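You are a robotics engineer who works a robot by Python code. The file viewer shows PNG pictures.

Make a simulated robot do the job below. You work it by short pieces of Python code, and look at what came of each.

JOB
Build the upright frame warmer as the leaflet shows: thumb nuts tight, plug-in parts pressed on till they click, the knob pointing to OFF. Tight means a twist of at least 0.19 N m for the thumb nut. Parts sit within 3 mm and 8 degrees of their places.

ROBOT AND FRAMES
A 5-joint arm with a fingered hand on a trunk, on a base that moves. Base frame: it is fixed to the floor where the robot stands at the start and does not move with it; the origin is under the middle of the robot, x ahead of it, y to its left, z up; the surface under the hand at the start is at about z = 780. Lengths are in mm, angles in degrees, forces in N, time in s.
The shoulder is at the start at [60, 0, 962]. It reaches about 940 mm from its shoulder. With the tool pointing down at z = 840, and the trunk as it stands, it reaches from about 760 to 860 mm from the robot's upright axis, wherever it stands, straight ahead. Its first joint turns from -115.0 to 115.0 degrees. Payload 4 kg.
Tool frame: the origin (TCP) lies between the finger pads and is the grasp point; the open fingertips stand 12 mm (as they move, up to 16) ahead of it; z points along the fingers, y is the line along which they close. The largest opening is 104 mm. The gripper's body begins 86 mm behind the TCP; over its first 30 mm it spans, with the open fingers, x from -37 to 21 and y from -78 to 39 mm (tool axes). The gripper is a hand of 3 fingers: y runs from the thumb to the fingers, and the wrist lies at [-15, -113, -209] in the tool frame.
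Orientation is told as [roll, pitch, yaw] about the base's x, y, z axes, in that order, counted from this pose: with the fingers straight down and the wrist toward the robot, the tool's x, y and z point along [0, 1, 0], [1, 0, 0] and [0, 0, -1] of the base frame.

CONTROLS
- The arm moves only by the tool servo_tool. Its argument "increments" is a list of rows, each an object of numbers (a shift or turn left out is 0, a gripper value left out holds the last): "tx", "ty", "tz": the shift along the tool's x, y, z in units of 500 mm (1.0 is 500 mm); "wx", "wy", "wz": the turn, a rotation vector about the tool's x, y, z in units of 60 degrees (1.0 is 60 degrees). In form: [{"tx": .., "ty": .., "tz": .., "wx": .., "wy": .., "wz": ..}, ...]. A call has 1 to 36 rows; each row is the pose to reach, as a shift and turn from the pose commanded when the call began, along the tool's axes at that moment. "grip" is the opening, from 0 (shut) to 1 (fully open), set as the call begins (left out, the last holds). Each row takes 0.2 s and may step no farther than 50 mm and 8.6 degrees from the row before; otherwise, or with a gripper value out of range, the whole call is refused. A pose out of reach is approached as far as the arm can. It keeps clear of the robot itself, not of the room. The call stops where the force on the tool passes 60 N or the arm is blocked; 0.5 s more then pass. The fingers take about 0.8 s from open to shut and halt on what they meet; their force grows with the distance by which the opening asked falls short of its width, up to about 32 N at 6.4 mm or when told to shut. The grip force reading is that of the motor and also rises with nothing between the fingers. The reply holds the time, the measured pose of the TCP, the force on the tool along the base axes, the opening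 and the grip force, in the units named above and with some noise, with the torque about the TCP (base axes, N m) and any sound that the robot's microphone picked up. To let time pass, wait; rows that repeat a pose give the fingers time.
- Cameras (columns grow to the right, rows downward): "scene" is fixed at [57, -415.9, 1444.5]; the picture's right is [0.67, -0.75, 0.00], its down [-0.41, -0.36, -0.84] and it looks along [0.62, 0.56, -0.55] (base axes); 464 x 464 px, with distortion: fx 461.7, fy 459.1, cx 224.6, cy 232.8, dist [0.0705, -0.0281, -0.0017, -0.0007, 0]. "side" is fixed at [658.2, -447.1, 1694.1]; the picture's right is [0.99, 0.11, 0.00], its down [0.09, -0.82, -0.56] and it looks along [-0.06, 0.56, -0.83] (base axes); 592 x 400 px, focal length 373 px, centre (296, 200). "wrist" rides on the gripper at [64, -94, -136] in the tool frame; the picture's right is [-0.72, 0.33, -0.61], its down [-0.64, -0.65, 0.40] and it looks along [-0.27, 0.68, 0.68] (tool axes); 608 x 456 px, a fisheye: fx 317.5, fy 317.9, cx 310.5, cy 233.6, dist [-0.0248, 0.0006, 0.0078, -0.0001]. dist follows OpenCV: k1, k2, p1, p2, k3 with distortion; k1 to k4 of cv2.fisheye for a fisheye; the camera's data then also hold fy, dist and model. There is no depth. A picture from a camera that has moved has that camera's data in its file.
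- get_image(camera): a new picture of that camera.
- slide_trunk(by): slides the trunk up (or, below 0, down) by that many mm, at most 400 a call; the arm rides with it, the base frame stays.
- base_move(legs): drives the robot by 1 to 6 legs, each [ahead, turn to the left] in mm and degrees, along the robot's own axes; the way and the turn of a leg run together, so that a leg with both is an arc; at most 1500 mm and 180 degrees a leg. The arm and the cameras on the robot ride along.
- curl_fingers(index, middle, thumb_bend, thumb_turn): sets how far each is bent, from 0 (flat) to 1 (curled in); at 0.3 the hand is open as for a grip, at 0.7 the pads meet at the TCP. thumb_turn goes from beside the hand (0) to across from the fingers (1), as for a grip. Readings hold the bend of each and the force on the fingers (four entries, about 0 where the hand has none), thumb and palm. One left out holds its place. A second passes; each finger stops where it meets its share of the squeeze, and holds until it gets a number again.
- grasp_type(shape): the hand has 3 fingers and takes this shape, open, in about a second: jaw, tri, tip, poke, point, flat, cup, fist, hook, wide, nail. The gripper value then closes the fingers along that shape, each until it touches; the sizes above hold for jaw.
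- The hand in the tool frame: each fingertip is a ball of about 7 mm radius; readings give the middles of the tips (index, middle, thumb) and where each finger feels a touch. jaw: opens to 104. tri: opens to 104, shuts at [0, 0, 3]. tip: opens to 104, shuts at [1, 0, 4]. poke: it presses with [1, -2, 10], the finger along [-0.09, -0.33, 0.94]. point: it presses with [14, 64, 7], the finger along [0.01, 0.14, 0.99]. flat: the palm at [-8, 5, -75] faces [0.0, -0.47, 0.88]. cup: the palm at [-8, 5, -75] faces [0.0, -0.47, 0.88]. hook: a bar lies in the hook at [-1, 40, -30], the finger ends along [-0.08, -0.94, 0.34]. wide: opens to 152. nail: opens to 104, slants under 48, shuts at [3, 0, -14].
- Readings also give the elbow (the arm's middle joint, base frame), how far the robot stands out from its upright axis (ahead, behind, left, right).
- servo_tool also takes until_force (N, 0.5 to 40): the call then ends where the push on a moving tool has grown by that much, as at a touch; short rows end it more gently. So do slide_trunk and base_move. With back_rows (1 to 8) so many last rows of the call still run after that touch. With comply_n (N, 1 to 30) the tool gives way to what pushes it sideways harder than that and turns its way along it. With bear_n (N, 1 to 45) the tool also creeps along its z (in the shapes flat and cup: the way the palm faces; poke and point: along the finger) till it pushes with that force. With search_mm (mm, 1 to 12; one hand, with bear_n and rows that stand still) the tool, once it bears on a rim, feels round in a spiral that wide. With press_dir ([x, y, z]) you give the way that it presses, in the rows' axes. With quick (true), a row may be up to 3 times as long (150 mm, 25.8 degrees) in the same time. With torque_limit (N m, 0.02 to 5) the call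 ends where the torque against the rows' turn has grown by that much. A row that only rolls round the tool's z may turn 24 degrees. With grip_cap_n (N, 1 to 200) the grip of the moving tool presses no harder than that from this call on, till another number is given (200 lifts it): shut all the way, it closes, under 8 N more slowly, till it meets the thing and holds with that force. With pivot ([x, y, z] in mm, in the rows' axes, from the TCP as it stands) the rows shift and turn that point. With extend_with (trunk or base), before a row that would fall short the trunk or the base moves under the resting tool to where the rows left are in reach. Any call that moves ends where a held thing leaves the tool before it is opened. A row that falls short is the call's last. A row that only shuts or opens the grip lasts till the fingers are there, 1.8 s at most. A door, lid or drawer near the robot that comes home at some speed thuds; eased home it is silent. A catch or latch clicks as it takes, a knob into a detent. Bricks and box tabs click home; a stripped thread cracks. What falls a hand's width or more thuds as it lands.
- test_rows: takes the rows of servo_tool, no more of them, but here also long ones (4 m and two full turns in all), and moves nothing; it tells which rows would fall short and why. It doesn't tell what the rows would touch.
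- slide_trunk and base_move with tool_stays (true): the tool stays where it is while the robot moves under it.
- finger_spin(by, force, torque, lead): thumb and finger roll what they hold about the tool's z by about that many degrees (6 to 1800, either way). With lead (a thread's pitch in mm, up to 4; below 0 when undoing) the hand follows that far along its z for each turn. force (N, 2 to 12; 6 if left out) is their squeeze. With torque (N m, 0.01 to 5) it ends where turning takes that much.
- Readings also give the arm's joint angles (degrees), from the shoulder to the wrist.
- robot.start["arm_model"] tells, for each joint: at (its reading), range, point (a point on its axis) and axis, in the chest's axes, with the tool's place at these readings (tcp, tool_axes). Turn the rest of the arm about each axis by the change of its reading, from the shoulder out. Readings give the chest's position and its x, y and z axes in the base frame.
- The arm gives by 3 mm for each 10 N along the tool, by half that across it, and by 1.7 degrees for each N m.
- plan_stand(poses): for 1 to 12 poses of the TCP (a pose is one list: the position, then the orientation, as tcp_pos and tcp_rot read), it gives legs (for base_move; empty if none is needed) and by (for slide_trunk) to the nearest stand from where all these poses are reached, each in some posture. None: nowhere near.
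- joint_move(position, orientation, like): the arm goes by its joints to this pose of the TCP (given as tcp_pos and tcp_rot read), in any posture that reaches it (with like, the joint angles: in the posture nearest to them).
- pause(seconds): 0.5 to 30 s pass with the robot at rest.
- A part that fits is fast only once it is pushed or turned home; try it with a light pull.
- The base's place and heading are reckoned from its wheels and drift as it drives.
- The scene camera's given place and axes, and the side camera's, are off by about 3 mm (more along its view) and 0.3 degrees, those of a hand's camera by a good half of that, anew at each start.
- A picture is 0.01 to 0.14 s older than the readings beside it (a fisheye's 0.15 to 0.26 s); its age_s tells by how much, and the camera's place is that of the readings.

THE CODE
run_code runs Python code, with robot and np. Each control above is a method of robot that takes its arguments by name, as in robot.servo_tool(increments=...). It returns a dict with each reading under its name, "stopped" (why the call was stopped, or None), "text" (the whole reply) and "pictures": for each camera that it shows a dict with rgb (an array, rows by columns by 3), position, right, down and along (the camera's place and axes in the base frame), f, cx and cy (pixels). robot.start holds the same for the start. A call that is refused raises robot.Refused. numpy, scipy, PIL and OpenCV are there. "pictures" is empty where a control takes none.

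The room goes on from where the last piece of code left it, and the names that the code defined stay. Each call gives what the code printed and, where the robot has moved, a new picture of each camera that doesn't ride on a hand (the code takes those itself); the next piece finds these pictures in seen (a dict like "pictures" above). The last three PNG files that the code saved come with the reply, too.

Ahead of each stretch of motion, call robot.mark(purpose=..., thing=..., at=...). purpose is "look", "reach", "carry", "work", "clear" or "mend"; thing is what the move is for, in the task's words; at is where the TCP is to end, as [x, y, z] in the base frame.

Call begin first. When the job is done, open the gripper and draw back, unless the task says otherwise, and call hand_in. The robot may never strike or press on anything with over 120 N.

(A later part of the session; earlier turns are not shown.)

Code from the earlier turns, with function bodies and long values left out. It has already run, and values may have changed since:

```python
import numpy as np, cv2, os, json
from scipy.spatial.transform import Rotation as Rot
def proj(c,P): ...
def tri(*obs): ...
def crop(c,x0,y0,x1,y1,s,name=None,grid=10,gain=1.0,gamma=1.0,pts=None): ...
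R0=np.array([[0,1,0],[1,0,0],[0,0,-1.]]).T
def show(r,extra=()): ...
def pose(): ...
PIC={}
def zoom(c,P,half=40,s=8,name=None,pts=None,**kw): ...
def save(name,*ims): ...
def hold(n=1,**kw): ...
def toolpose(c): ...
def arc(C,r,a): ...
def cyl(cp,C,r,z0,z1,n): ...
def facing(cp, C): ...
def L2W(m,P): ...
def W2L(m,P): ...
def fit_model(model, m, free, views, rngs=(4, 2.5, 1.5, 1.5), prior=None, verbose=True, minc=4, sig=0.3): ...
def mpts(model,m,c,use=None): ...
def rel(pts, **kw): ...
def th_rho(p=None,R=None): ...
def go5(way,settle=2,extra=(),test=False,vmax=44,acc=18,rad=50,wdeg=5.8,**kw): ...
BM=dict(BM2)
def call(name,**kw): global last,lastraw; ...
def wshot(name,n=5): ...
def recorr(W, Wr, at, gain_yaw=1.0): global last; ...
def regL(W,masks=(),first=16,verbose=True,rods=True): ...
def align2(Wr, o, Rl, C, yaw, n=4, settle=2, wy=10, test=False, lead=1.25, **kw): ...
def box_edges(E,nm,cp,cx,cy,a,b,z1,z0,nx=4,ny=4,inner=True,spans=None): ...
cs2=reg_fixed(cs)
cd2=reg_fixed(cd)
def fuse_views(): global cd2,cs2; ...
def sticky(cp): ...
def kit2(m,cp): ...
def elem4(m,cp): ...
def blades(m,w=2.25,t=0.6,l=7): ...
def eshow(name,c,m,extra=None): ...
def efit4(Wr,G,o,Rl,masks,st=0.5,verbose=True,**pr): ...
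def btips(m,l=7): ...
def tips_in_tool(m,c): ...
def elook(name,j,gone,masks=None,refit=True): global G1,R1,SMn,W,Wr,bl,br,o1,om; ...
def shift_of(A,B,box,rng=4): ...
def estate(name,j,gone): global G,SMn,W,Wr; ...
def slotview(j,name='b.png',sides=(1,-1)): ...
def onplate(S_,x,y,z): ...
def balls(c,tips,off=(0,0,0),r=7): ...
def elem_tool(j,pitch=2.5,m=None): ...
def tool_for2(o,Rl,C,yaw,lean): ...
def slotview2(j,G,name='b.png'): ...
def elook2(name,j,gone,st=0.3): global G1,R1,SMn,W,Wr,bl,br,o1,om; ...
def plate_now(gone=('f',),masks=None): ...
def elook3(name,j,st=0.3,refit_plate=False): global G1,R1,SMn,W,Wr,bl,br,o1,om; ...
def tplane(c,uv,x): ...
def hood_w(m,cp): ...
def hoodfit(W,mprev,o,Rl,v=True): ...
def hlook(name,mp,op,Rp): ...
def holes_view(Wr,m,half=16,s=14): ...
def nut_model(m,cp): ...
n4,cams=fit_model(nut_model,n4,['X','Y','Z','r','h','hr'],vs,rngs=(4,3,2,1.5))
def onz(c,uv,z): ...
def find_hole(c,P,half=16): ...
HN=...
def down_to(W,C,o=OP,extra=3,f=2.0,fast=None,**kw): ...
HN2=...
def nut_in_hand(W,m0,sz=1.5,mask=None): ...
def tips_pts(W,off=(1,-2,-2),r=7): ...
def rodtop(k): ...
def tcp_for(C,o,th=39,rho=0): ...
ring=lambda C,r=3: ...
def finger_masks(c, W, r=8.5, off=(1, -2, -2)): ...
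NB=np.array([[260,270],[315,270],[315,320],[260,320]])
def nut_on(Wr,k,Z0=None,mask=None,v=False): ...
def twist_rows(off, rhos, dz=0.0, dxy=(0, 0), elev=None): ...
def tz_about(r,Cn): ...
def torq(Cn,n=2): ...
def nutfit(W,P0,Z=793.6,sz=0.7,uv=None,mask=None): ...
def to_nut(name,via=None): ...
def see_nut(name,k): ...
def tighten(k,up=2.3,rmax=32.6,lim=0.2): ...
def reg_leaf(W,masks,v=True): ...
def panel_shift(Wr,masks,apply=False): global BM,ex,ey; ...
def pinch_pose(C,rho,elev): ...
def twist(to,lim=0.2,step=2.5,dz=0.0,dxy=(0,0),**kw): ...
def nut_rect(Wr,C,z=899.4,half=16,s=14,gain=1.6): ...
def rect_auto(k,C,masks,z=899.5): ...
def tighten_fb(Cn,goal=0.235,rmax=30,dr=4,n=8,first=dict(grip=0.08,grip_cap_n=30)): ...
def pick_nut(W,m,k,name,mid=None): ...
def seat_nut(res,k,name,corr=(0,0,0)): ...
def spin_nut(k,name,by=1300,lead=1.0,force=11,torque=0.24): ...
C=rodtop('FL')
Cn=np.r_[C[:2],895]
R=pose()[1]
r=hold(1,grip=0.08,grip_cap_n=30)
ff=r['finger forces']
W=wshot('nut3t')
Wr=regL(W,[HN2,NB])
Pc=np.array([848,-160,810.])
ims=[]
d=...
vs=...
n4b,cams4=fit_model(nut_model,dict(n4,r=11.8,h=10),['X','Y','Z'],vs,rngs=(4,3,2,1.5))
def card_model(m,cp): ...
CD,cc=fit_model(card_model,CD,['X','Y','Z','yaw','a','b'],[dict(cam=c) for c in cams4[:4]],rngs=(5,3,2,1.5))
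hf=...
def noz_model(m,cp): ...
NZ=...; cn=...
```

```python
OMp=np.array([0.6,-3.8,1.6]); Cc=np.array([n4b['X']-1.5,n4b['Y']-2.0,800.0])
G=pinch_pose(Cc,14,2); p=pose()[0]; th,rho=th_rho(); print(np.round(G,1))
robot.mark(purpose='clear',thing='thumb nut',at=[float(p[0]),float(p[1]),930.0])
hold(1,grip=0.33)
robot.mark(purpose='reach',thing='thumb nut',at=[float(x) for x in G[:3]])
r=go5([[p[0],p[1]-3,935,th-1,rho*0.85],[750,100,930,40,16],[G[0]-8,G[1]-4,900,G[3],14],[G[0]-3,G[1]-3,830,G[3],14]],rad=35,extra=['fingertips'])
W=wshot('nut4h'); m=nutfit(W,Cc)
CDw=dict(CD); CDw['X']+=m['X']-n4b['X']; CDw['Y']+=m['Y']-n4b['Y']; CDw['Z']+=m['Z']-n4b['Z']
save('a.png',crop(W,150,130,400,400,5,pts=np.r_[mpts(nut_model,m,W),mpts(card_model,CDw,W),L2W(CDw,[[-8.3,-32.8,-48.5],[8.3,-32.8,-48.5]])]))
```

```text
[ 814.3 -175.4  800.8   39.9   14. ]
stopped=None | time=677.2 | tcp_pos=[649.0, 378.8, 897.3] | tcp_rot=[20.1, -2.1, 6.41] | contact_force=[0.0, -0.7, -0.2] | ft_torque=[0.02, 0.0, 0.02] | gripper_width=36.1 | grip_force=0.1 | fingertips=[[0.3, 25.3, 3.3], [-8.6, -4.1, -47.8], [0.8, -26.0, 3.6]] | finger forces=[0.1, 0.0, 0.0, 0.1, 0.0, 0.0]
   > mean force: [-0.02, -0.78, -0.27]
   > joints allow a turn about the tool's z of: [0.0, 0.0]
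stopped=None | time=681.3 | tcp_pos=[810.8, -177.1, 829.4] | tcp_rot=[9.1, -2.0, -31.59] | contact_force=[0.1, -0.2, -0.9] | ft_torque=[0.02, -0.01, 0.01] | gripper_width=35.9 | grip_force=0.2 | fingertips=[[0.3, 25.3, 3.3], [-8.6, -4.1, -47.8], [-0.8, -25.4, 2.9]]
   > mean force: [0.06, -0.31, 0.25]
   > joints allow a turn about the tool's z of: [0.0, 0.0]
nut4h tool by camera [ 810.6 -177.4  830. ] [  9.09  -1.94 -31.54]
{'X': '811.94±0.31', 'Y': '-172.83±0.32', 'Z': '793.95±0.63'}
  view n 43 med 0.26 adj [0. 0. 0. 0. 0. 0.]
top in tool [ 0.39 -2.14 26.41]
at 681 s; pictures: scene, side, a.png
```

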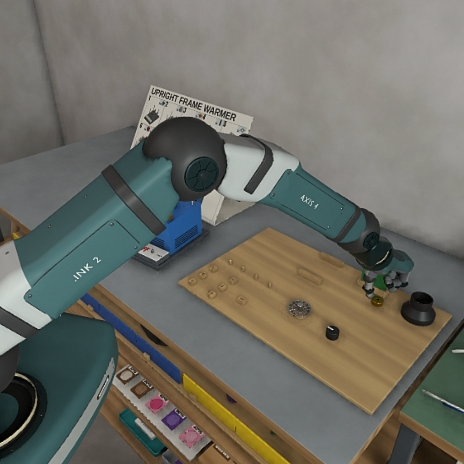

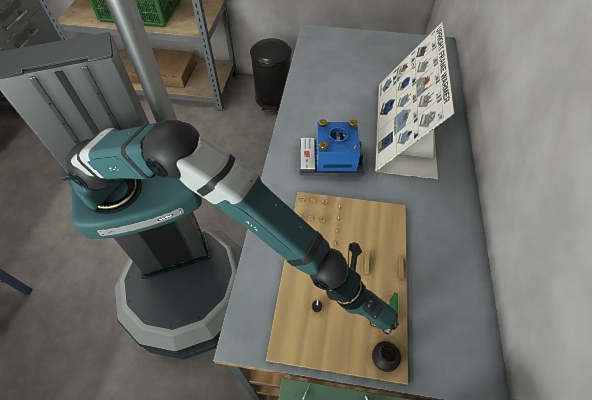

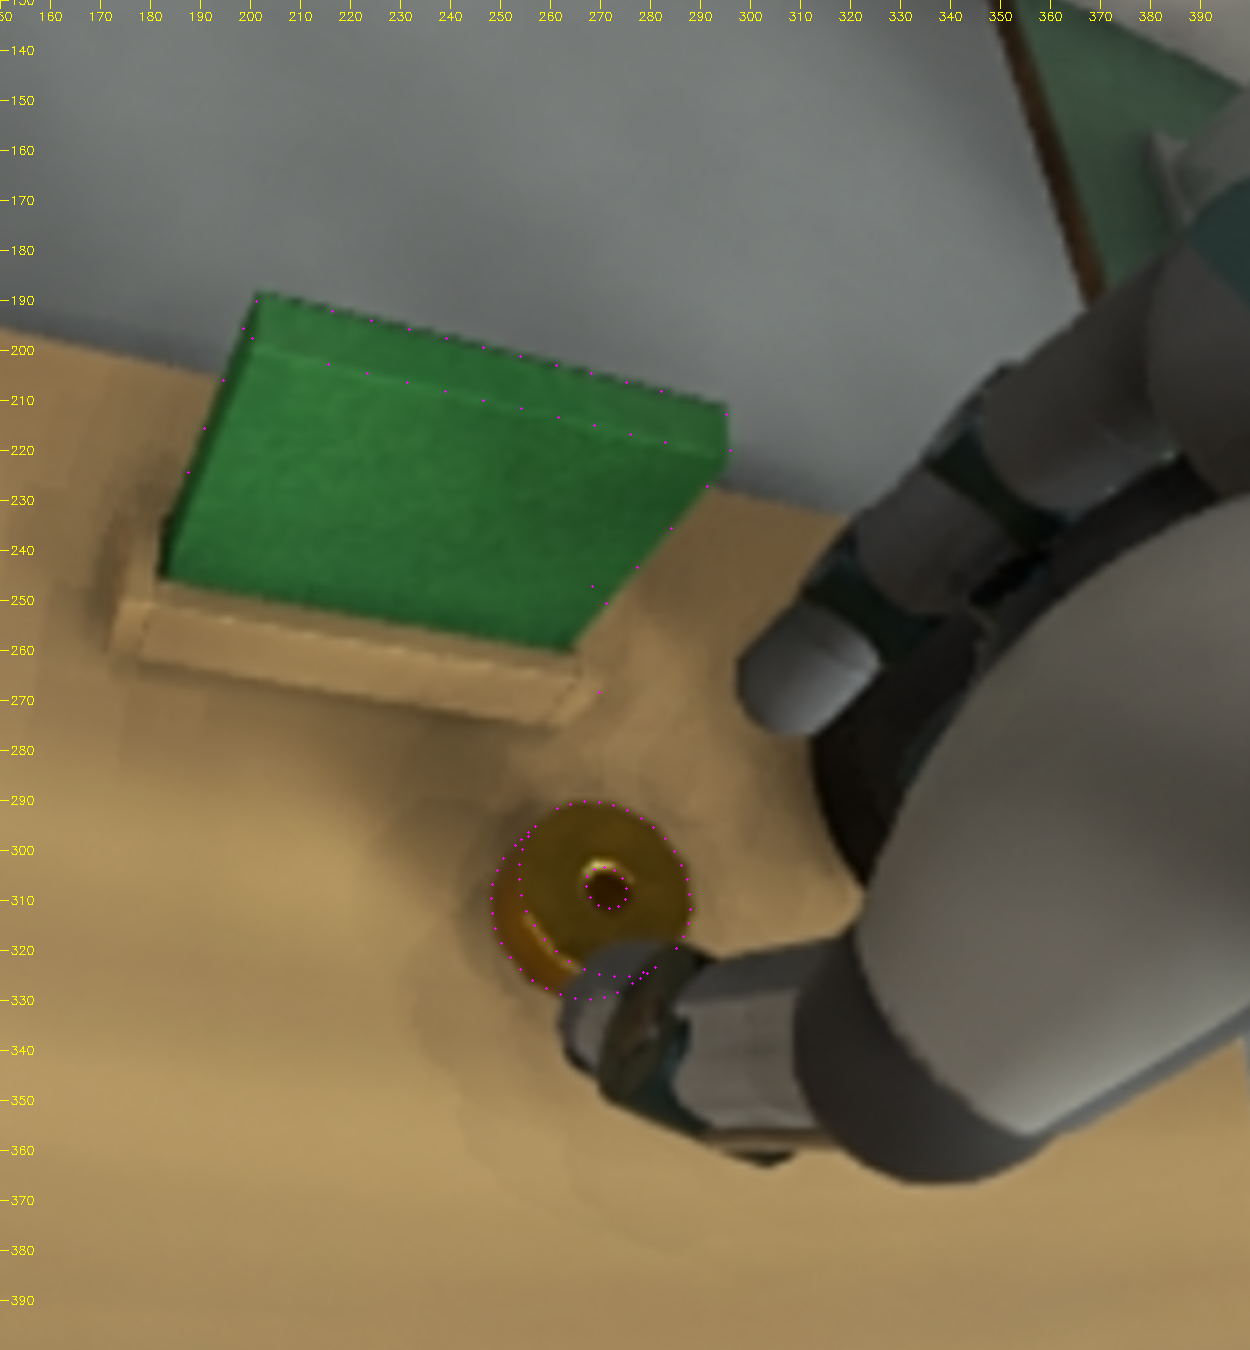

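```python
def see_nut(name,k):
    C=rodtop(k); W=wshot(name); Wr=regL(W,[HN2,NB]); p,R=toolpose(Wr)
    q=p+R@OMp+[0,0,3.85-10]; m0=dict(X=q[0],Y=q[1],Z=q[2],yaw=0,r=11.8,h=10,hr=2.8,rx=0,ry=0)
    mp,op,Rp=nut_in_hand(Wr,m0,sz=0.5)
    print('top',L2W(mp,[0,0,10]).round(2),'head bottom',L2W(mp,[0,0,0]).round(2),'rod',C.round(2))
    fuse_views()
    save('a.png',zoom(cd2,C+[0,0,12],14,20,pts=np.r_[mpts(nut_model,mp,cd2),ring(C)],gain=1.3),zoom(Wr,L2W(mp,[0,0,5]),45,8,pts=np.r_[mpts(nut_model,mp,Wr),ring(C),tips_pts(Wr)],gain=1.5))
    return W,Wr,mp
r=down_to(W,L2W(m,[0,0,10-3.8]),o=OMp+[0,0.5,0],extra=1.5,f=2.8,grip=0.31)
res=None
if r['tcp_pos'][2]<803:
    r=hold(1,grip=0.0,grip_cap_n=9); ff=r['finger forces']
    if 14<r['gripper_width']<23 and ff[0]>2 and ff[4]>2:
        C=rodtop('BR'); G=pinch_pose(C+[0,0,22],14,2); p=pose()[0]; th=th_rho()[0]
        robot.mark(purpose='carry',thing='thumb nut',at=[float(G[0]),float(G[1]),901.0])
        r=go5([[p[0]-2,p[1]-1,890,th,14],[770,60,938,th,14],[G[0],G[1],940,G[3],14],G],acc=12,rad=30,extra=['fingertips','finger forces'])
        res=see_nut('nut4p','BR')
```

```text
shift [  3.64   2.12 -28.28]
stopped=stopped in row 7: the force on the tool changed by as much as was asked; the commanded pose now lies on the row's line, as far along as the tool got | time=683.7 | tcp_pos=[814.1, -176.4, 801.7] | tcp_rot=[9.1, -2.0, -31.49] | contact_force=[-1.1, -0.3, -0.1] | ft_torque=[0.02, -0.01, 0.01] | gripper_width=33.0 | grip_force=0.1 | fingertips=[[-0.4, 22.8, 3.9], [-9.0, -4.5, -46.7], [-0.3, -23.7, 3.2]] | finger forces=[0.1, 0.0, 0.0, 0.0, 0.9, 0.0]
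   > touch: [-, -, [-6.2, -26.0, 11.6]]
   > joints allow a turn about the tool's z of: [0.0, 0.0]
   > stopped in row 7: the force on the tool changed by as much as was asked; the commanded pose now lies on the row's line, as far along as the tool got
stopped=None | time=684.8 | tcp_pos=[814.2, -176.4, 801.4] | tcp_rot=[9.1, -2.0, -31.49] | contact_force=[-0.7, 1.0, -0.1] | ft_torque=[0.03, -0.01, -0.01] | gripper_width=20.8 | grip_force=9.1 | fingertips=[[-0.8, 17.0, 4.3], [-7.2, -3.9, -48.4], [0.8, -17.1, 2.9]] | finger forces=[5.5, 0.1, 0.0, 0.0, 5.7, 0.1]
   > mean force: [-0.02, 0.23, 0.77]
   > touch: [[-0.6, 13.2, 4.8], -, [0.0, -11.4, 2.7]]
   > joints allow a turn about the tool's z of: [0.0, 0.0]
stopped=None | time=688.9 | tcp_pos=[750.5, 296.6, 916.9] | tcp_rot=[8.9, -1.9, 8.91] | contact_force=[0.1, 1.0, -0.3] | ft_torque=[0.02, -0.01, 0.0] | gripper_width=20.0 | grip_force=9.3 | fingertips=[[1.8, 17.1, 4.1], [-8.0, -3.5, -57.5], [0.8, -17.1, 2.9]] | finger forces=[7.7, 0.0, 0.0, 0.0, 7.7, 0.1]
   > mean force: [-0.64, -0.34, -0.76]
   > touch: [[1.5, 12.7, 4.2], -, [0.7, -10.9, 3.2]]
   > joints allow a turn about the tool's z of: [0.0, 0.0]
nut4p tool by camera [749.8 296.2 917.1] [ 9.04 -1.85  8.83]
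regL {'leaf': 96, 'panel': 16} med 0.022 adj [ 0.78 -0.27  0.3  -0.24  0.05  0.07] sd [0.03 0.01 0.03] tool [750.57 295.93 917.41] [ 8.82 -1.76  8.91]
{'X': '750.75±0.52', 'Y': '297.71±0.22', 'Z': '909.78±0.48', 'rx': '0.72±1.60', 'ry': '-4.79±1.71'}
  view n 42 med 0.29 adj [0. 0. 0. 0. 0. 0.]
top in tool [ 2.08 -0.32 -2.05] bottom [0.54 0.22 7.82]
top [749.92 297.59 919.74] head bottom [750.75 297.71 909.78] rod [745.41 295.93 895.42]
at 689 s; pictures: scene, side, a.png
```

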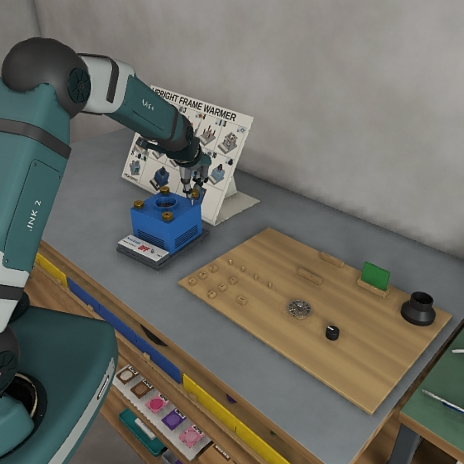

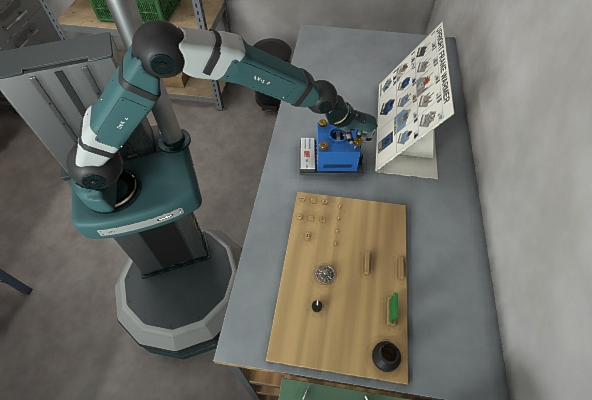

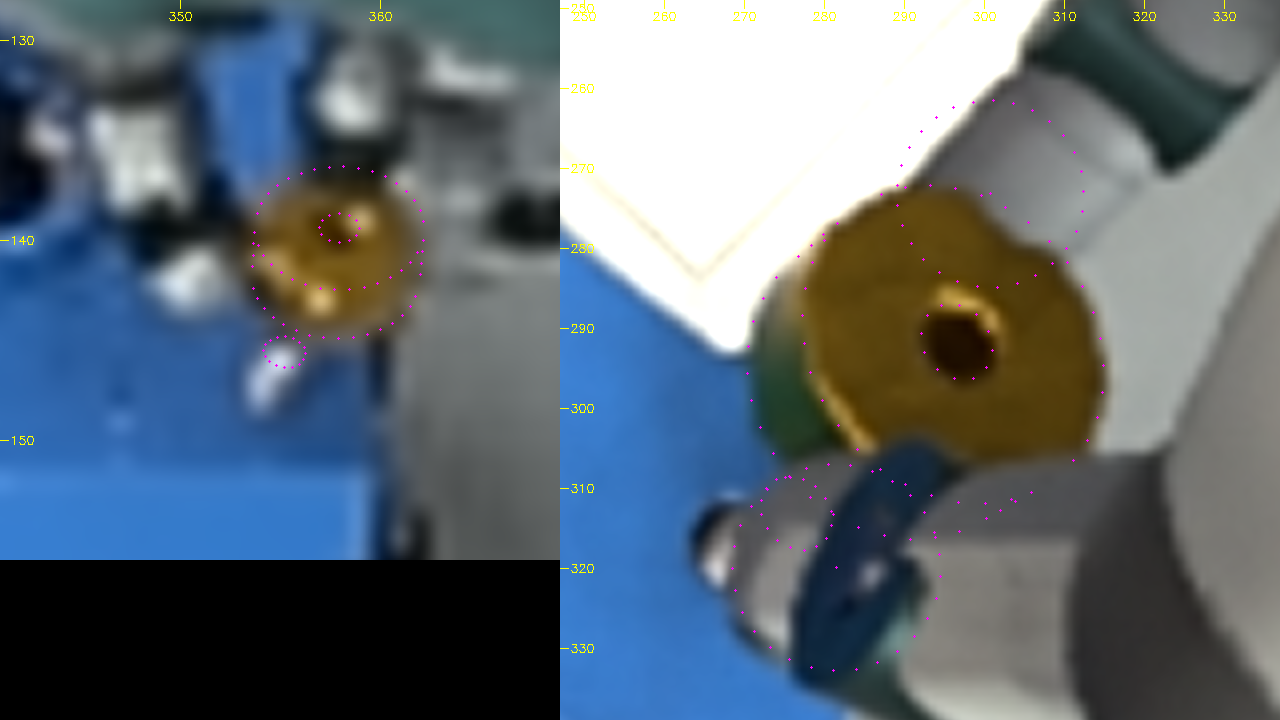

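```python
res2=seat_nut(res,'BR','nut4q',corr=(0.6,0.2,0))
```

```text
recorr by [ 0.78 -0.28  0.  ] 0.07  total at 700,200: [  3.6 -11.7   0. ] -0.92
shift [-5.61 -1.93] -16.2
stopped=stopped in row 9: the force on the tool changed by as much as was asked; the commanded pose now lies on the row's line, as far along as the tool got | time=691.4 | tcp_pos=[745.5, 294.7, 900.5] | tcp_rot=[8.9, -1.9, 8.98] | contact_force=[0.5, 1.3, 1.4] | ft_torque=[0.01, -0.04, 0.01] | gripper_width=20.2 | grip_force=8.6 | fingertips=[[0.6, 17.7, 4.3], [-8.2, -1.9, -57.5], [2.0, -16.1, 3.3]] | finger forces=[8.5, 0.0, 0.1, 0.0, 8.0, 0.0]
   > touch: [[0.8, 13.0, 3.6], -, [2.1, -11.2, 3.3]]
   > joints allow a turn about the tool's z of: [0.0, 0.0]
   > stopped in row 9: the force on the tool changed by as much as was asked; the commanded pose now lies on the row's line, as far along as the tool got
nut4q tool by camera [746.4 294.1 900.8] [ 8.96 -1.85  8.88]
regL {'leaf': 86, 'panel': 17} med 0.02 adj [-0.65 -0.48  0.08 -0.16  0.03 -0.01] sd [0.03 0.01 0.03] tool [745.71 293.58 900.85] [ 8.81 -1.79  8.88]
BR nut top [745.41 295.91 903.44] rod [745.41 295.93 895.42] in tool [ 2.72  0.14 -2.2 ]
at 691 s; pictures: scene, side, a.png
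```

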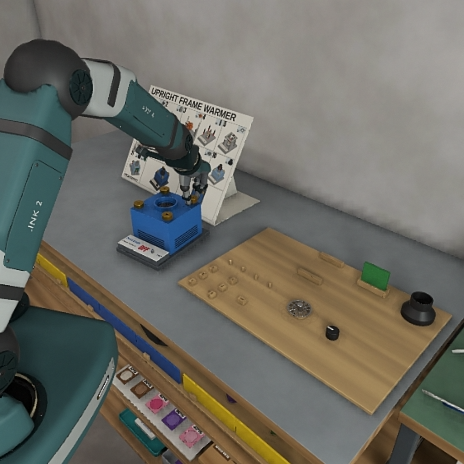

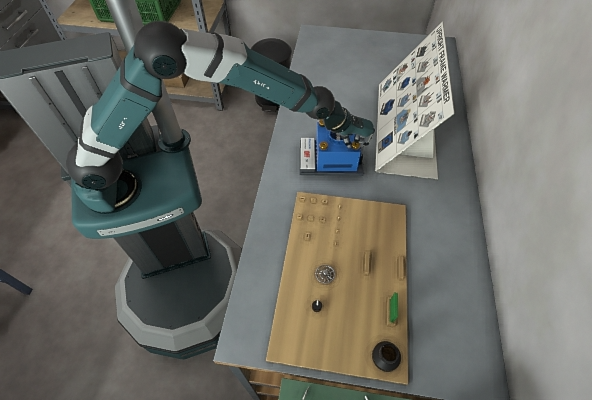

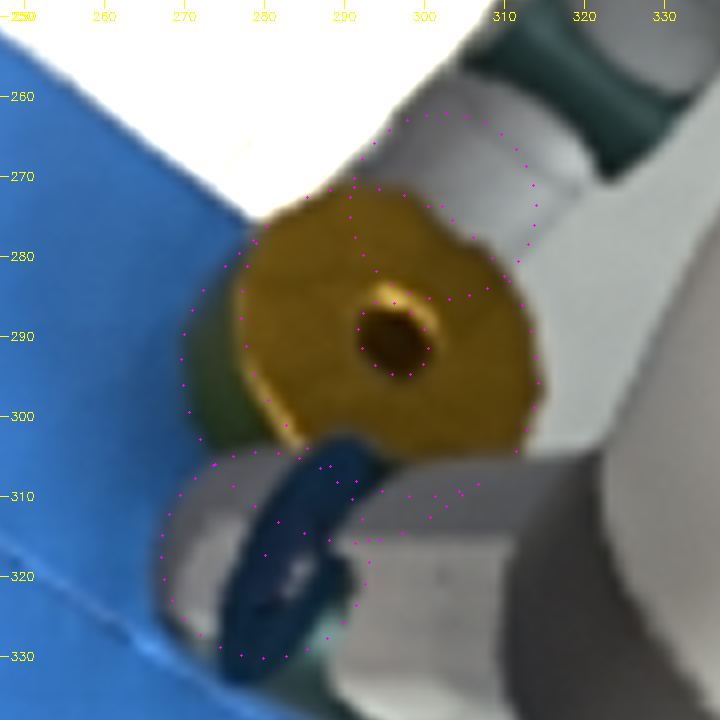

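```python
W,Wr,mm=res2; C=rodtop('BR'); Cn=np.r_[C[:2],895]
robot.mark(purpose='work',thing='thumb nut',at=[747.0,297.0,897.0])
Rl2deg=(Rot.from_euler('y',-2,degrees=True).as_matrix()@R0).T
r=align2(Wr,np.array([0.3,-2.3,-2.3]),Rl2deg,L2W(mm,[0,0,10]),None,n=4,settle=0,lead=1.0,grip=0.31)
res3=spin_nut('BR','nut4s',lead=0.7)
```

```text
aim: th,rho [39.12  0.01] part [-0.    0.   20.76] shift [2.03 2.9  0.38]
stopped=None | time=692.7 | tcp_pos=[747.6, 297.6, 900.7] | tcp_rot=[0.2, -2.2, 20.58] | contact_force=[-0.8, 0.2, -0.1] | ft_torque=[-0.02, 0.01, 0.0] | gripper_width=31.1 | grip_force=0.1
   > joints allow a turn about the tool's z of: [0.0, 0.0]
stopped=the wrist has no room to roll | time=754.2 | tcp_pos=[747.8, 297.6, 897.4] | tcp_rot=[0.1, -1.9, 20.78] | contact_force=[-1.1, 1.3, 2.5] | ft_torque=[-0.04, 0.03, 0.0] | gripper_width=20.7 | grip_force=8.5 | fingertips=[[0.3, 16.1, 4.0], [-8.6, -2.8, -59.1], [-0.1, -19.0, 3.8]] | finger forces=[7.5, 0.0, 0.0, 0.0, 11.6, 0.0]
   > mean force: [-1.34, 0.12, 4.02]
   > touch: [[-0.8, 11.8, 3.9], -, [0.8, -17.0, 4.7]]
   > fingers rolled: 1156.0
   > strokes: 27
   > stopped: the wrist has no room to roll
nut4s tool by camera [747.4 297.7 896.5] [ 0.07 -1.83 20.76]
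regL {'leaf': 87, 'panel': 19} med 0.02 adj [-0.38 -0.4   0.65  0.01 -0.05  0.01] sd [0.02 0.01 0.03] tool [747.06 297.27 897.11] [ 0.07 -1.88 20.77]
BR nut top [745.41 295.9  899.46] rod [745.41 295.93 895.42] in tool [-0.69 -1.95 -2.42]
tip centres [array([759.8, 303.5, 895.6]), array([727.2, 290.7, 894.6])]
at 754 s; pictures: scene, side, a.png
```

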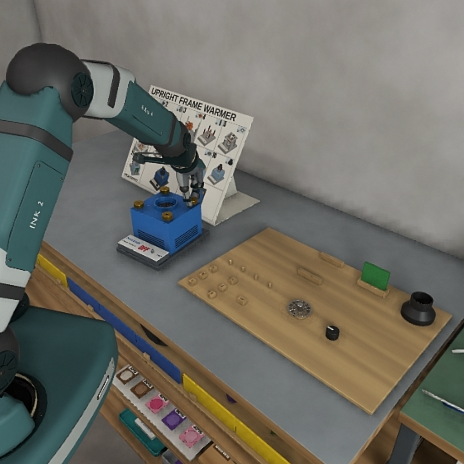

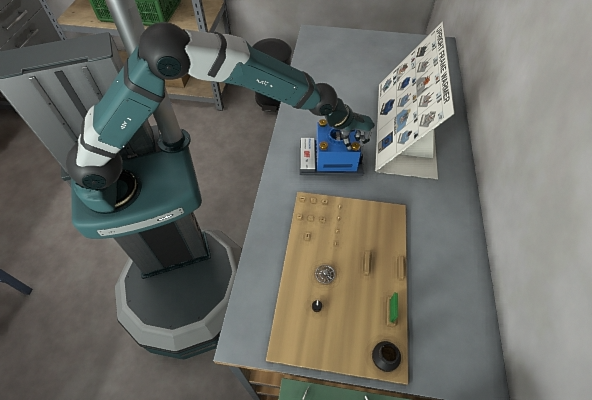

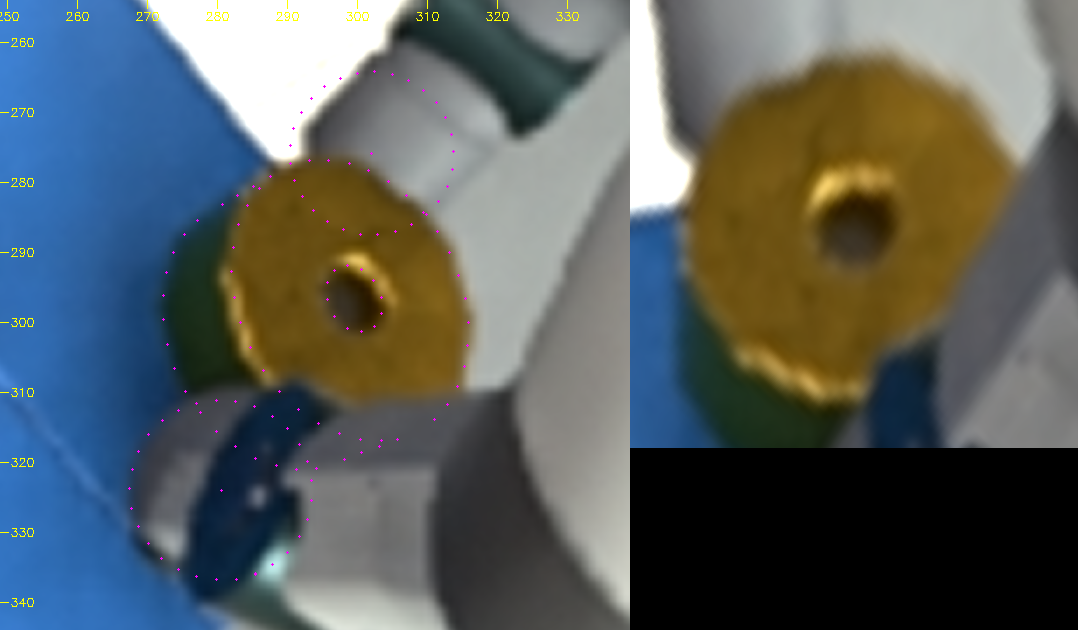

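```python
R=pose()[1]; d=R@[-0.6,0,0]; d[2]=1.5
r=rel([d]*3,grip=0.08,grip_cap_n=30,extra=['fingertips','finger forces'])
ff=r['finger forces']
if min(ff[0],ff[4])>15:
    r=twist(10,lim=0.2,step=3.3)
    ok=tighten_fb(Cn,rmax=38,dr=5,first={},n=6); print(ok)
W=wshot('nut4t'); Wr=regL(W,[HN2,NB]); save('a.png',crop(Wr,230,230,360,370,5,pts=tips_pts(Wr),gain=1.3),nut_rect(Wr,C))
```

```text
stopped=None | time=755.3 | tcp_pos=[748.1, 300.4, 895.6] | tcp_rot=[0.2, -1.9, 20.88] | contact_force=[-2.0, 8.0, -1.9] | ft_torque=[0.01, -0.01, -0.01] | gripper_width=13.5 | grip_force=0.0 | fingertips=[[1.7, 3.2, 0.0], [-8.6, -2.8, -59.1], [6.2, 0.9, -3.0]] | finger forces=[0.0, 0.1, 0.0, 0.0, 0.1, 0.0]
   > mean force: [-4.28, 6.91, -1.76]
   > joints allow a turn about the tool's z of: [0.0, 0.0]
nut4t tool by camera [747.6 298.7 896.7] [ 0.09 -1.84 20.8 ]
regL {'leaf': 86, 'panel': 7} med 0.021 adj [-0.58  1.32 -0.44 -0.06  0.03  0.1 ] sd [0.07 0.05 0.09] tool [747.05 300.01 896.22] [ 0.04 -1.79 20.9 ]
at 755 s; pictures: scene, side, a.png
```

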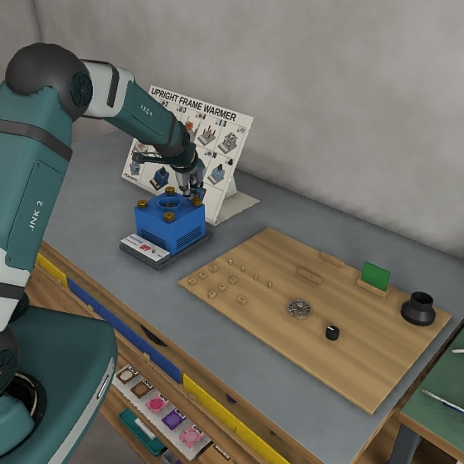

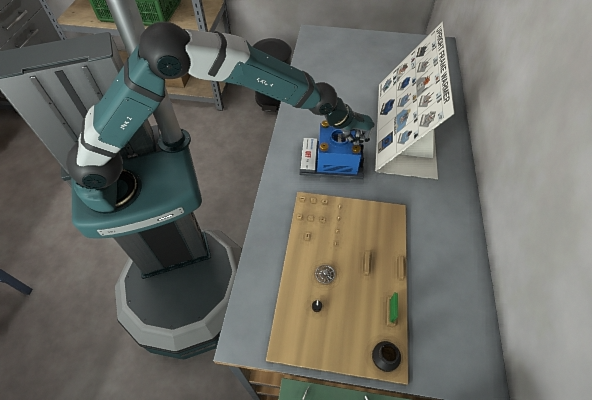

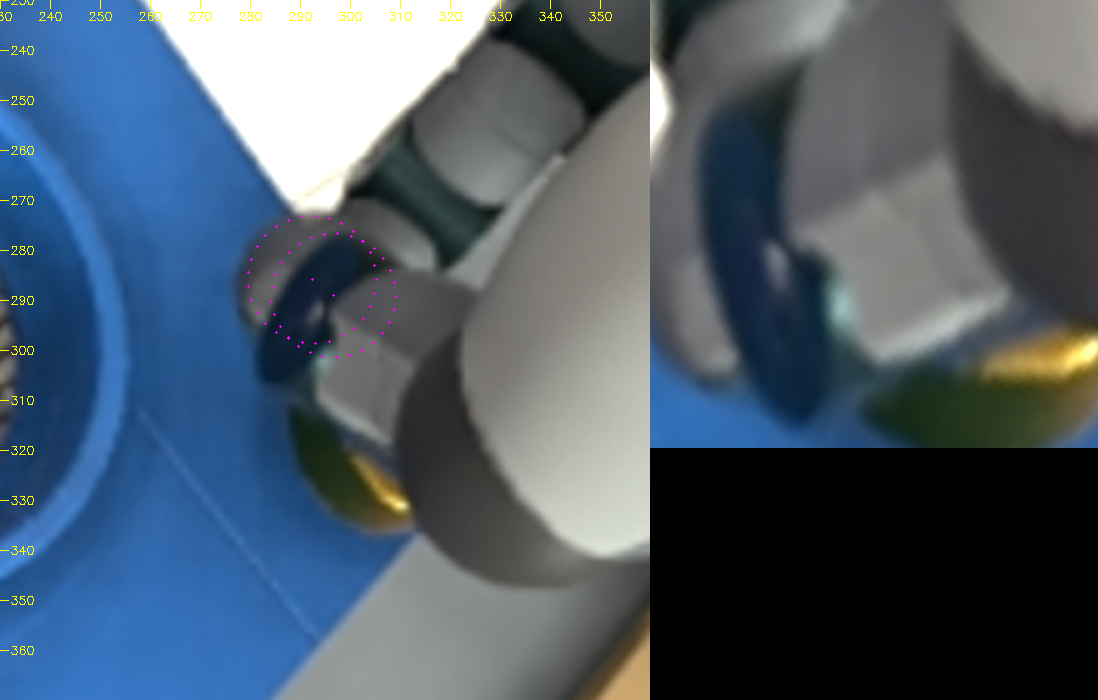

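```python
r=call('pause',seconds=0.5); show(r,['fingertips','finger forces','bend'])
W=wshot('nut4u'); HY=np.array([[272,345],[272,265],[320,210],[345,185],[390,160],[608,200],[608,456],[420,320],[345,355]])
Wl=reg_leaf(W,[HY]); 
save('a.png',crop(W,0,0,608,456,2.5,grid=50))
fuse_views(); save('b.png',zoom(cs2,[700,335,860],55,8),zoom(cd2,[700,335,860],45,9))
x=panel_shift(Wl,[HY])
```

```text
stopped=None | time=756.0 | tcp_pos=[750.2, 299.1, 898.7] | tcp_rot=[0.0, -2.1, 20.78] | contact_force=[0.8, 6.7, 2.8] | ft_torque=[0.01, -0.01, -0.07] | gripper_width=6.7 | grip_force=0.0 | fingertips=[[0.7, 11.4, 3.8], [-8.3, -3.5, -50.0], [5.7, -5.2, 2.4]] | finger forces=[0.0, 0.0, 0.1, 0.1, 8.3, 0.1] | bend=[0.65, 0.95, 0.68, 0.99]
   > mean force: [-0.19, 6.84, 1.37]
   > touch: [-, -, [-1.0, -9.9, 1.4]]
nut4u tool by camera [749.1 298.9 899.6] [ 0.15 -2.12 20.68]
regL {'leaf': 88} med 0.019 adj [-0.43 -0.51 -0.19 -0.13  0.07  0.06] sd [0.07 0.05 0.09] tool [748.65 298.37 899.38] [ 0.05 -2.01 20.75]
panel n 22 shift [ 5.23 -7.86 -4.3 ] res 0.009
at 756 s; pictures: scene, side, a.png, b.png
```

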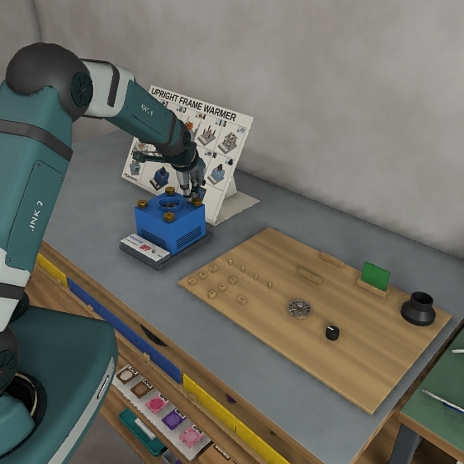

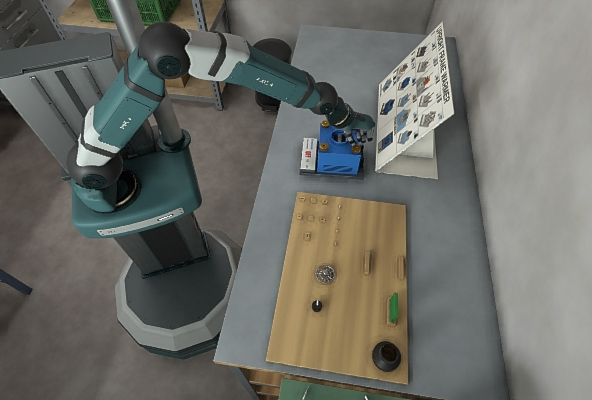

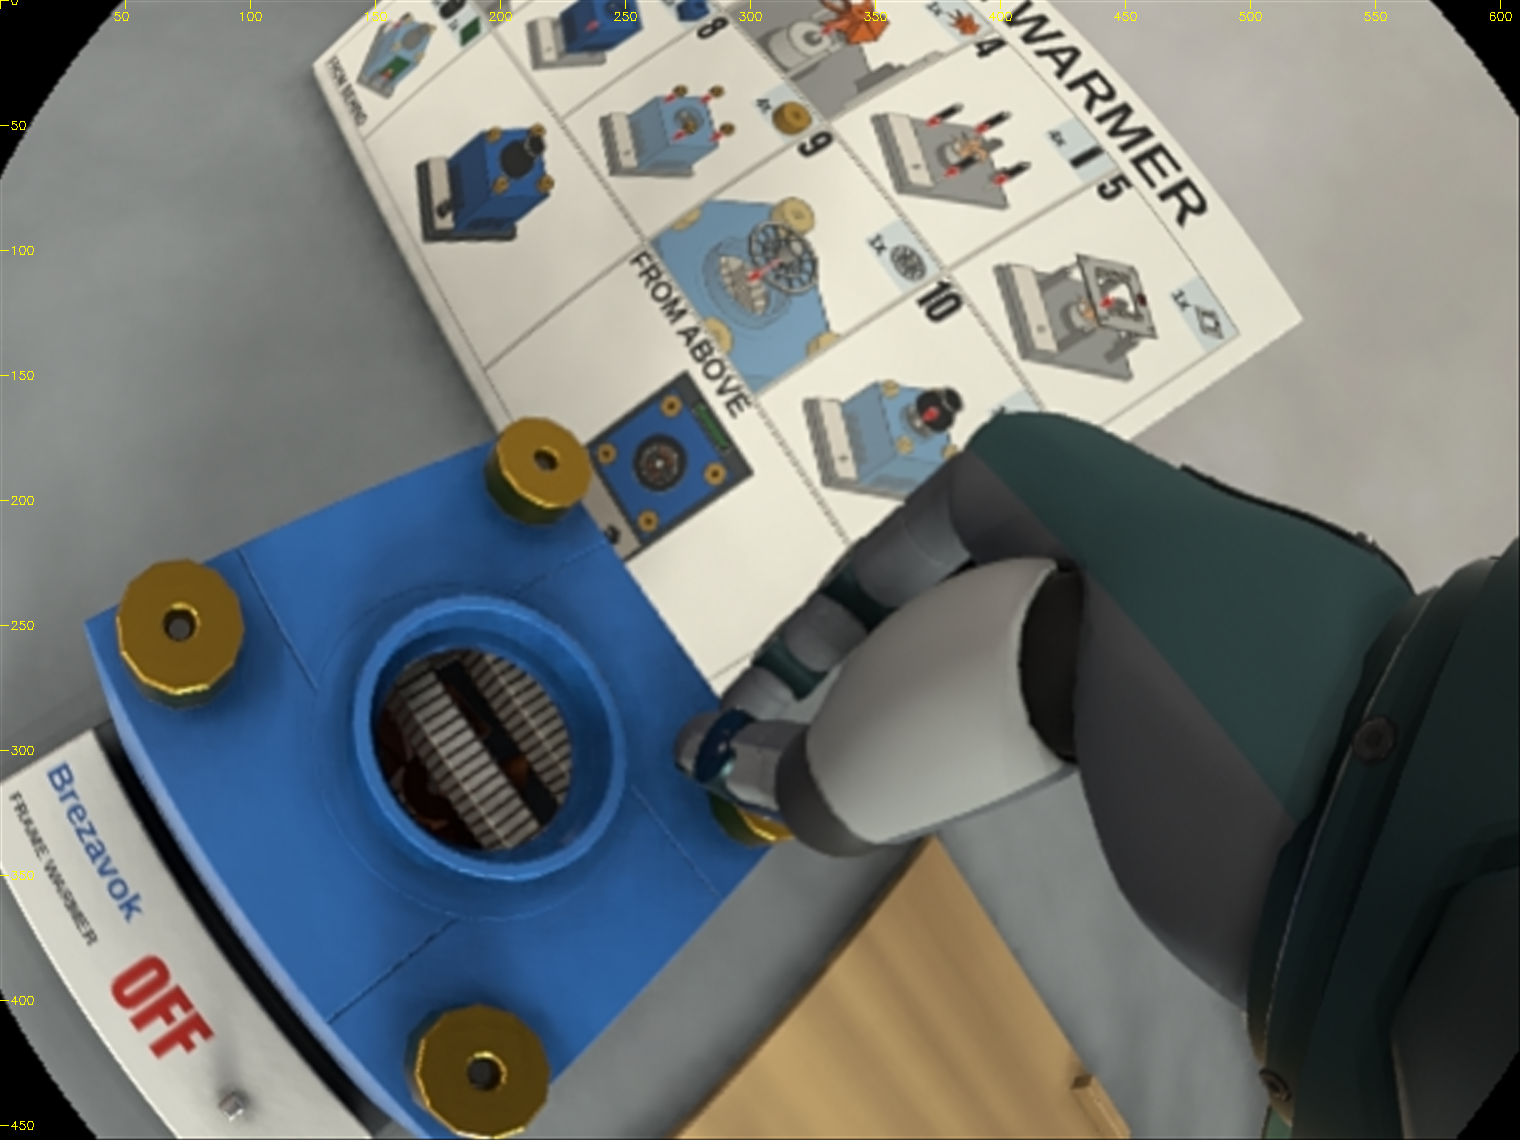

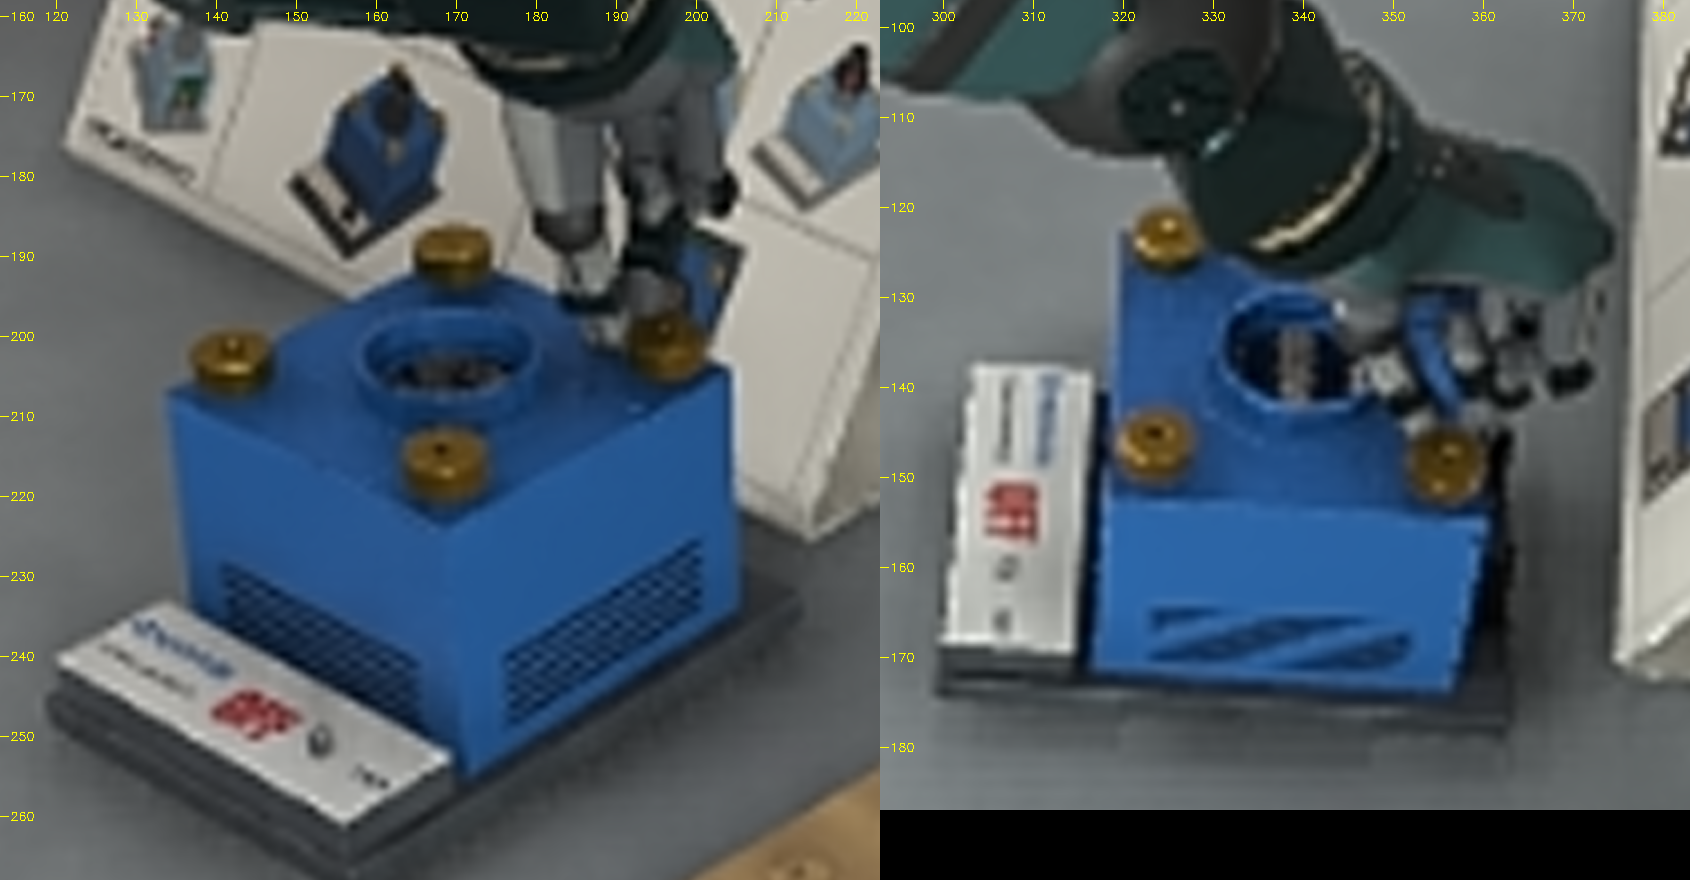

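```python
x=panel_shift(Wl,[HY],apply=True); print(BM['X'],BM['Y'],BM['yaw'])
C=rodtop('BR'); Cn=np.r_[C[:2],895]
robot.mark(purpose='mend',thing='thumb nut',at=[float(C[0]+2),float(C[1]),897.0])
R=pose()[1]; d=R@[5.5,-1.5,0]; d[2]=1.0
r=rel([d*0.6,d,d],extra=['fingertips','finger forces'])
W=wshot('nut4v'); Wr=regL(W,[HY]); recorr(W,Wr,pose()[0]); panel_shift(reg_leaf(W,[HY],False),[HY])
p,R=toolpose(Wr); d=np.r_[C[:2],899.4]-(p+R@[1.0,-3.0,-2.0]); dl=R.T@d; print(d.round(1),dl.round(1))
a1=R@[0,dl[1],0]; a1[2]=0
r=rel([a1*0.5,a1,a1+(d-a1)*[0.35,0.35,0],a1+(d-a1)*[0.75,0.75,0.3],a1+(d-a1)*[1,1,0.7],d,d,d],grip=0.35,extra=['fingertips','finger forces'])
W=wshot('nut4w'); Wr=regL(W,[HN2,NB]); mm=nut_on(Wr,'BR'); p,R=toolpose(Wr); print('tip centres',[(p+R@(t+[1,-2,-2])).round(1) for t in W['tips'][[0,2]]])
save('a.png',crop(Wr,230,230,360,370,6,pts=np.r_[tips_pts(Wr),mpts(nut_model,mm,Wr)],gain=1.3))
```

```text
panel n 22 shift [ 5.23 -7.86 -4.3 ] res 0.009
700.6430831845 329.54117708567674 1.0050788779677946
stopped=stopped in row 1: the held thing left the tool; the commanded pose is now the measured one | time=756.6 | tcp_pos=[749.9, 302.5, 899.9] | tcp_rot=[0.2, -2.1, 20.68] | contact_force=[2.8, 10.4, 2.9] | ft_torque=[0.01, 0.01, -0.06] | gripper_width=6.9 | grip_force=0.1 | fingertips=[[0.9, 11.1, 4.0], [-9.6, -4.4, -46.8], [2.2, -10.2, 2.8]] | finger forces=[0.1, 0.1, 0.0, 0.0, 10.0, 0.0]
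   > touch: [-, -, [-5.4, -12.8, 2.8]]
   > joints allow a turn about the tool's z of: [0.0, 0.0]
   > stopped in row 1: the held thing left the tool; the commanded pose is now the measured one
nut4v tool by camera [750.7 301.4 901.2] [ 0.23 -2.03 20.78]
regL {'leaf': 93, 'panel': 22} med 0.023 adj [-0.92 -0.29 -0.83 -0.09 -0.06 -0.02] sd [0.02 0.01 0.04] tool [749.79 301.07 900.39] [ 0.13 -2.05 20.77]
recorr by [-0.93 -0.3   0.  ] -0.02  total at 700,200: [  2.7 -12.    0. ] -0.93
panel n 22 shift [ 0.08 -0.62 -0.37] res 0.01
[  0.8 -16.5  -2.9] [-15.7  -5.2   2.7]
stopped=None | time=758.6 | tcp_pos=[750.5, 282.9, 896.3] | tcp_rot=[-0.5, -2.2, 20.27] | contact_force=[0.7, 0.0, 0.5] | ft_torque=[0.01, 0.01, 0.01] | gripper_width=36.0 | grip_force=0.1 | fingertips=[[-0.5, 24.8, 3.8], [-9.6, -4.4, -46.8], [0.3, -26.0, 2.3]] | finger forces=[0.1, 0.0, 0.1, 0.0, 0.5, 0.0]
   > mean force: [-0.32, -0.08, 0.31]
   > touch: [-, -, [4.6, -29.9, 12.4]]
   > joints allow a turn about the tool's z of: [0.0, 0.0]
nut4w tool by camera [748.8 281.5 898.7] [-0.4  -2.22 20.23]
regL {'leaf': 82, 'panel': 18} med 0.022 adj [ 0.57  1.02 -1.26 -0.13  0.09 -0.  ] sd [0.03 0.02 0.05] tool [749.33 282.49 897.41] [-0.49 -2.09 20.23]
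BR nut top [747.39 284.31 898.81] rod [747.39 284.43 895.42] in tool [ 2.36 -1.14 -1.46]
tip centres [array([770.6, 290.9, 896.4]), array([722.6, 274. , 896.1])]
at 759 s; pictures: scene, side, a.png
```

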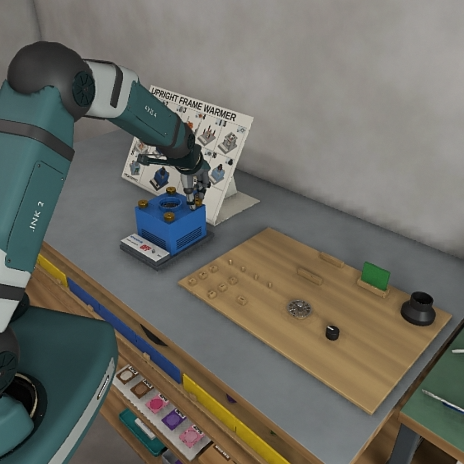

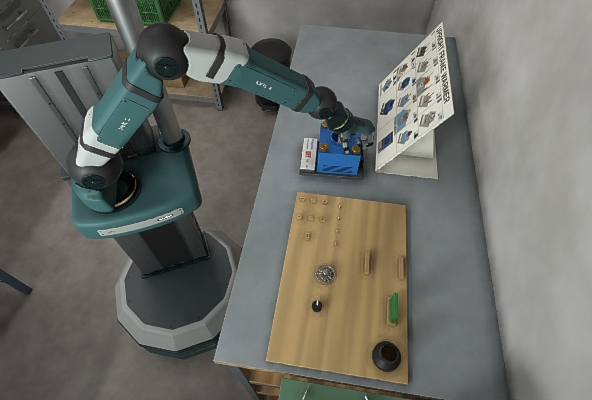

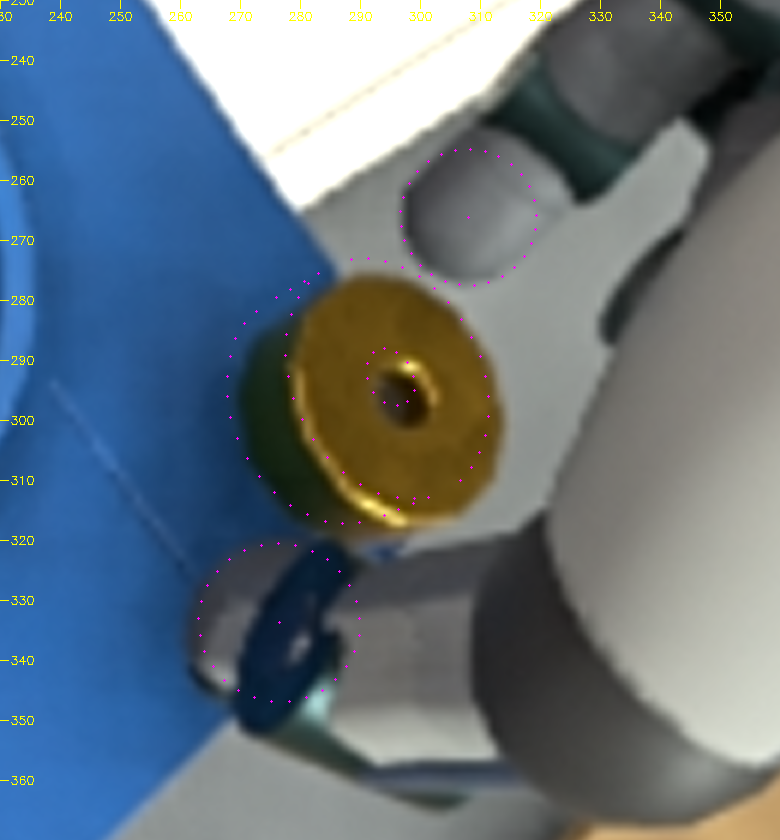

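```python
Wl=reg_leaf(W,[HN2,NB]); x=panel_shift(Wl,[HN2,NB],apply=True); Wr=regL(W,[HN2,NB]); recorr(W,Wr,pose()[0])
C=rodtop('BR'); Cn=np.r_[C[:2],895]; print(BM['X'],BM['Y'],BM['yaw'])
mm=nut_on(Wr,'BR',mask=HN)
save('a.png',crop(Wr,230,230,360,370,6,pts=np.r_[tips_pts(Wr),mpts(nut_model,mm,Wr)],gain=1.3))
```

```text
regL {'leaf': 82} med 0.015 adj [ 0.6   1.05 -1.33 -0.13  0.08 -0.01] sd [0.08 0.05 0.1 ] tool [749.36 282.53 897.35] [-0.5  -2.11 20.23]
panel n 18 shift [ 0.19 -1.49 -0.93] res 0.009
regL {'leaf': 82, 'panel': 18} med 0.015 adj [ 0.6   1.05 -1.33 -0.13  0.08 -0.01] sd [0.02 0.01 0.03] tool [749.36 282.53 897.35] [-0.5  -2.11 20.23]
recorr by [0.59 1.04 0.  ] -0.01  total at 700,200: [  3.2 -10.9   0. ] -0.94
700.8346393705355 328.0540068905747 0.07346160782647893
BR nut top [746.84 282.32 899.43] rod [746.84 282.19 895.42] in tool [ 0.66 -2.35 -2.17]
at 759 s; pictures: a.png
```

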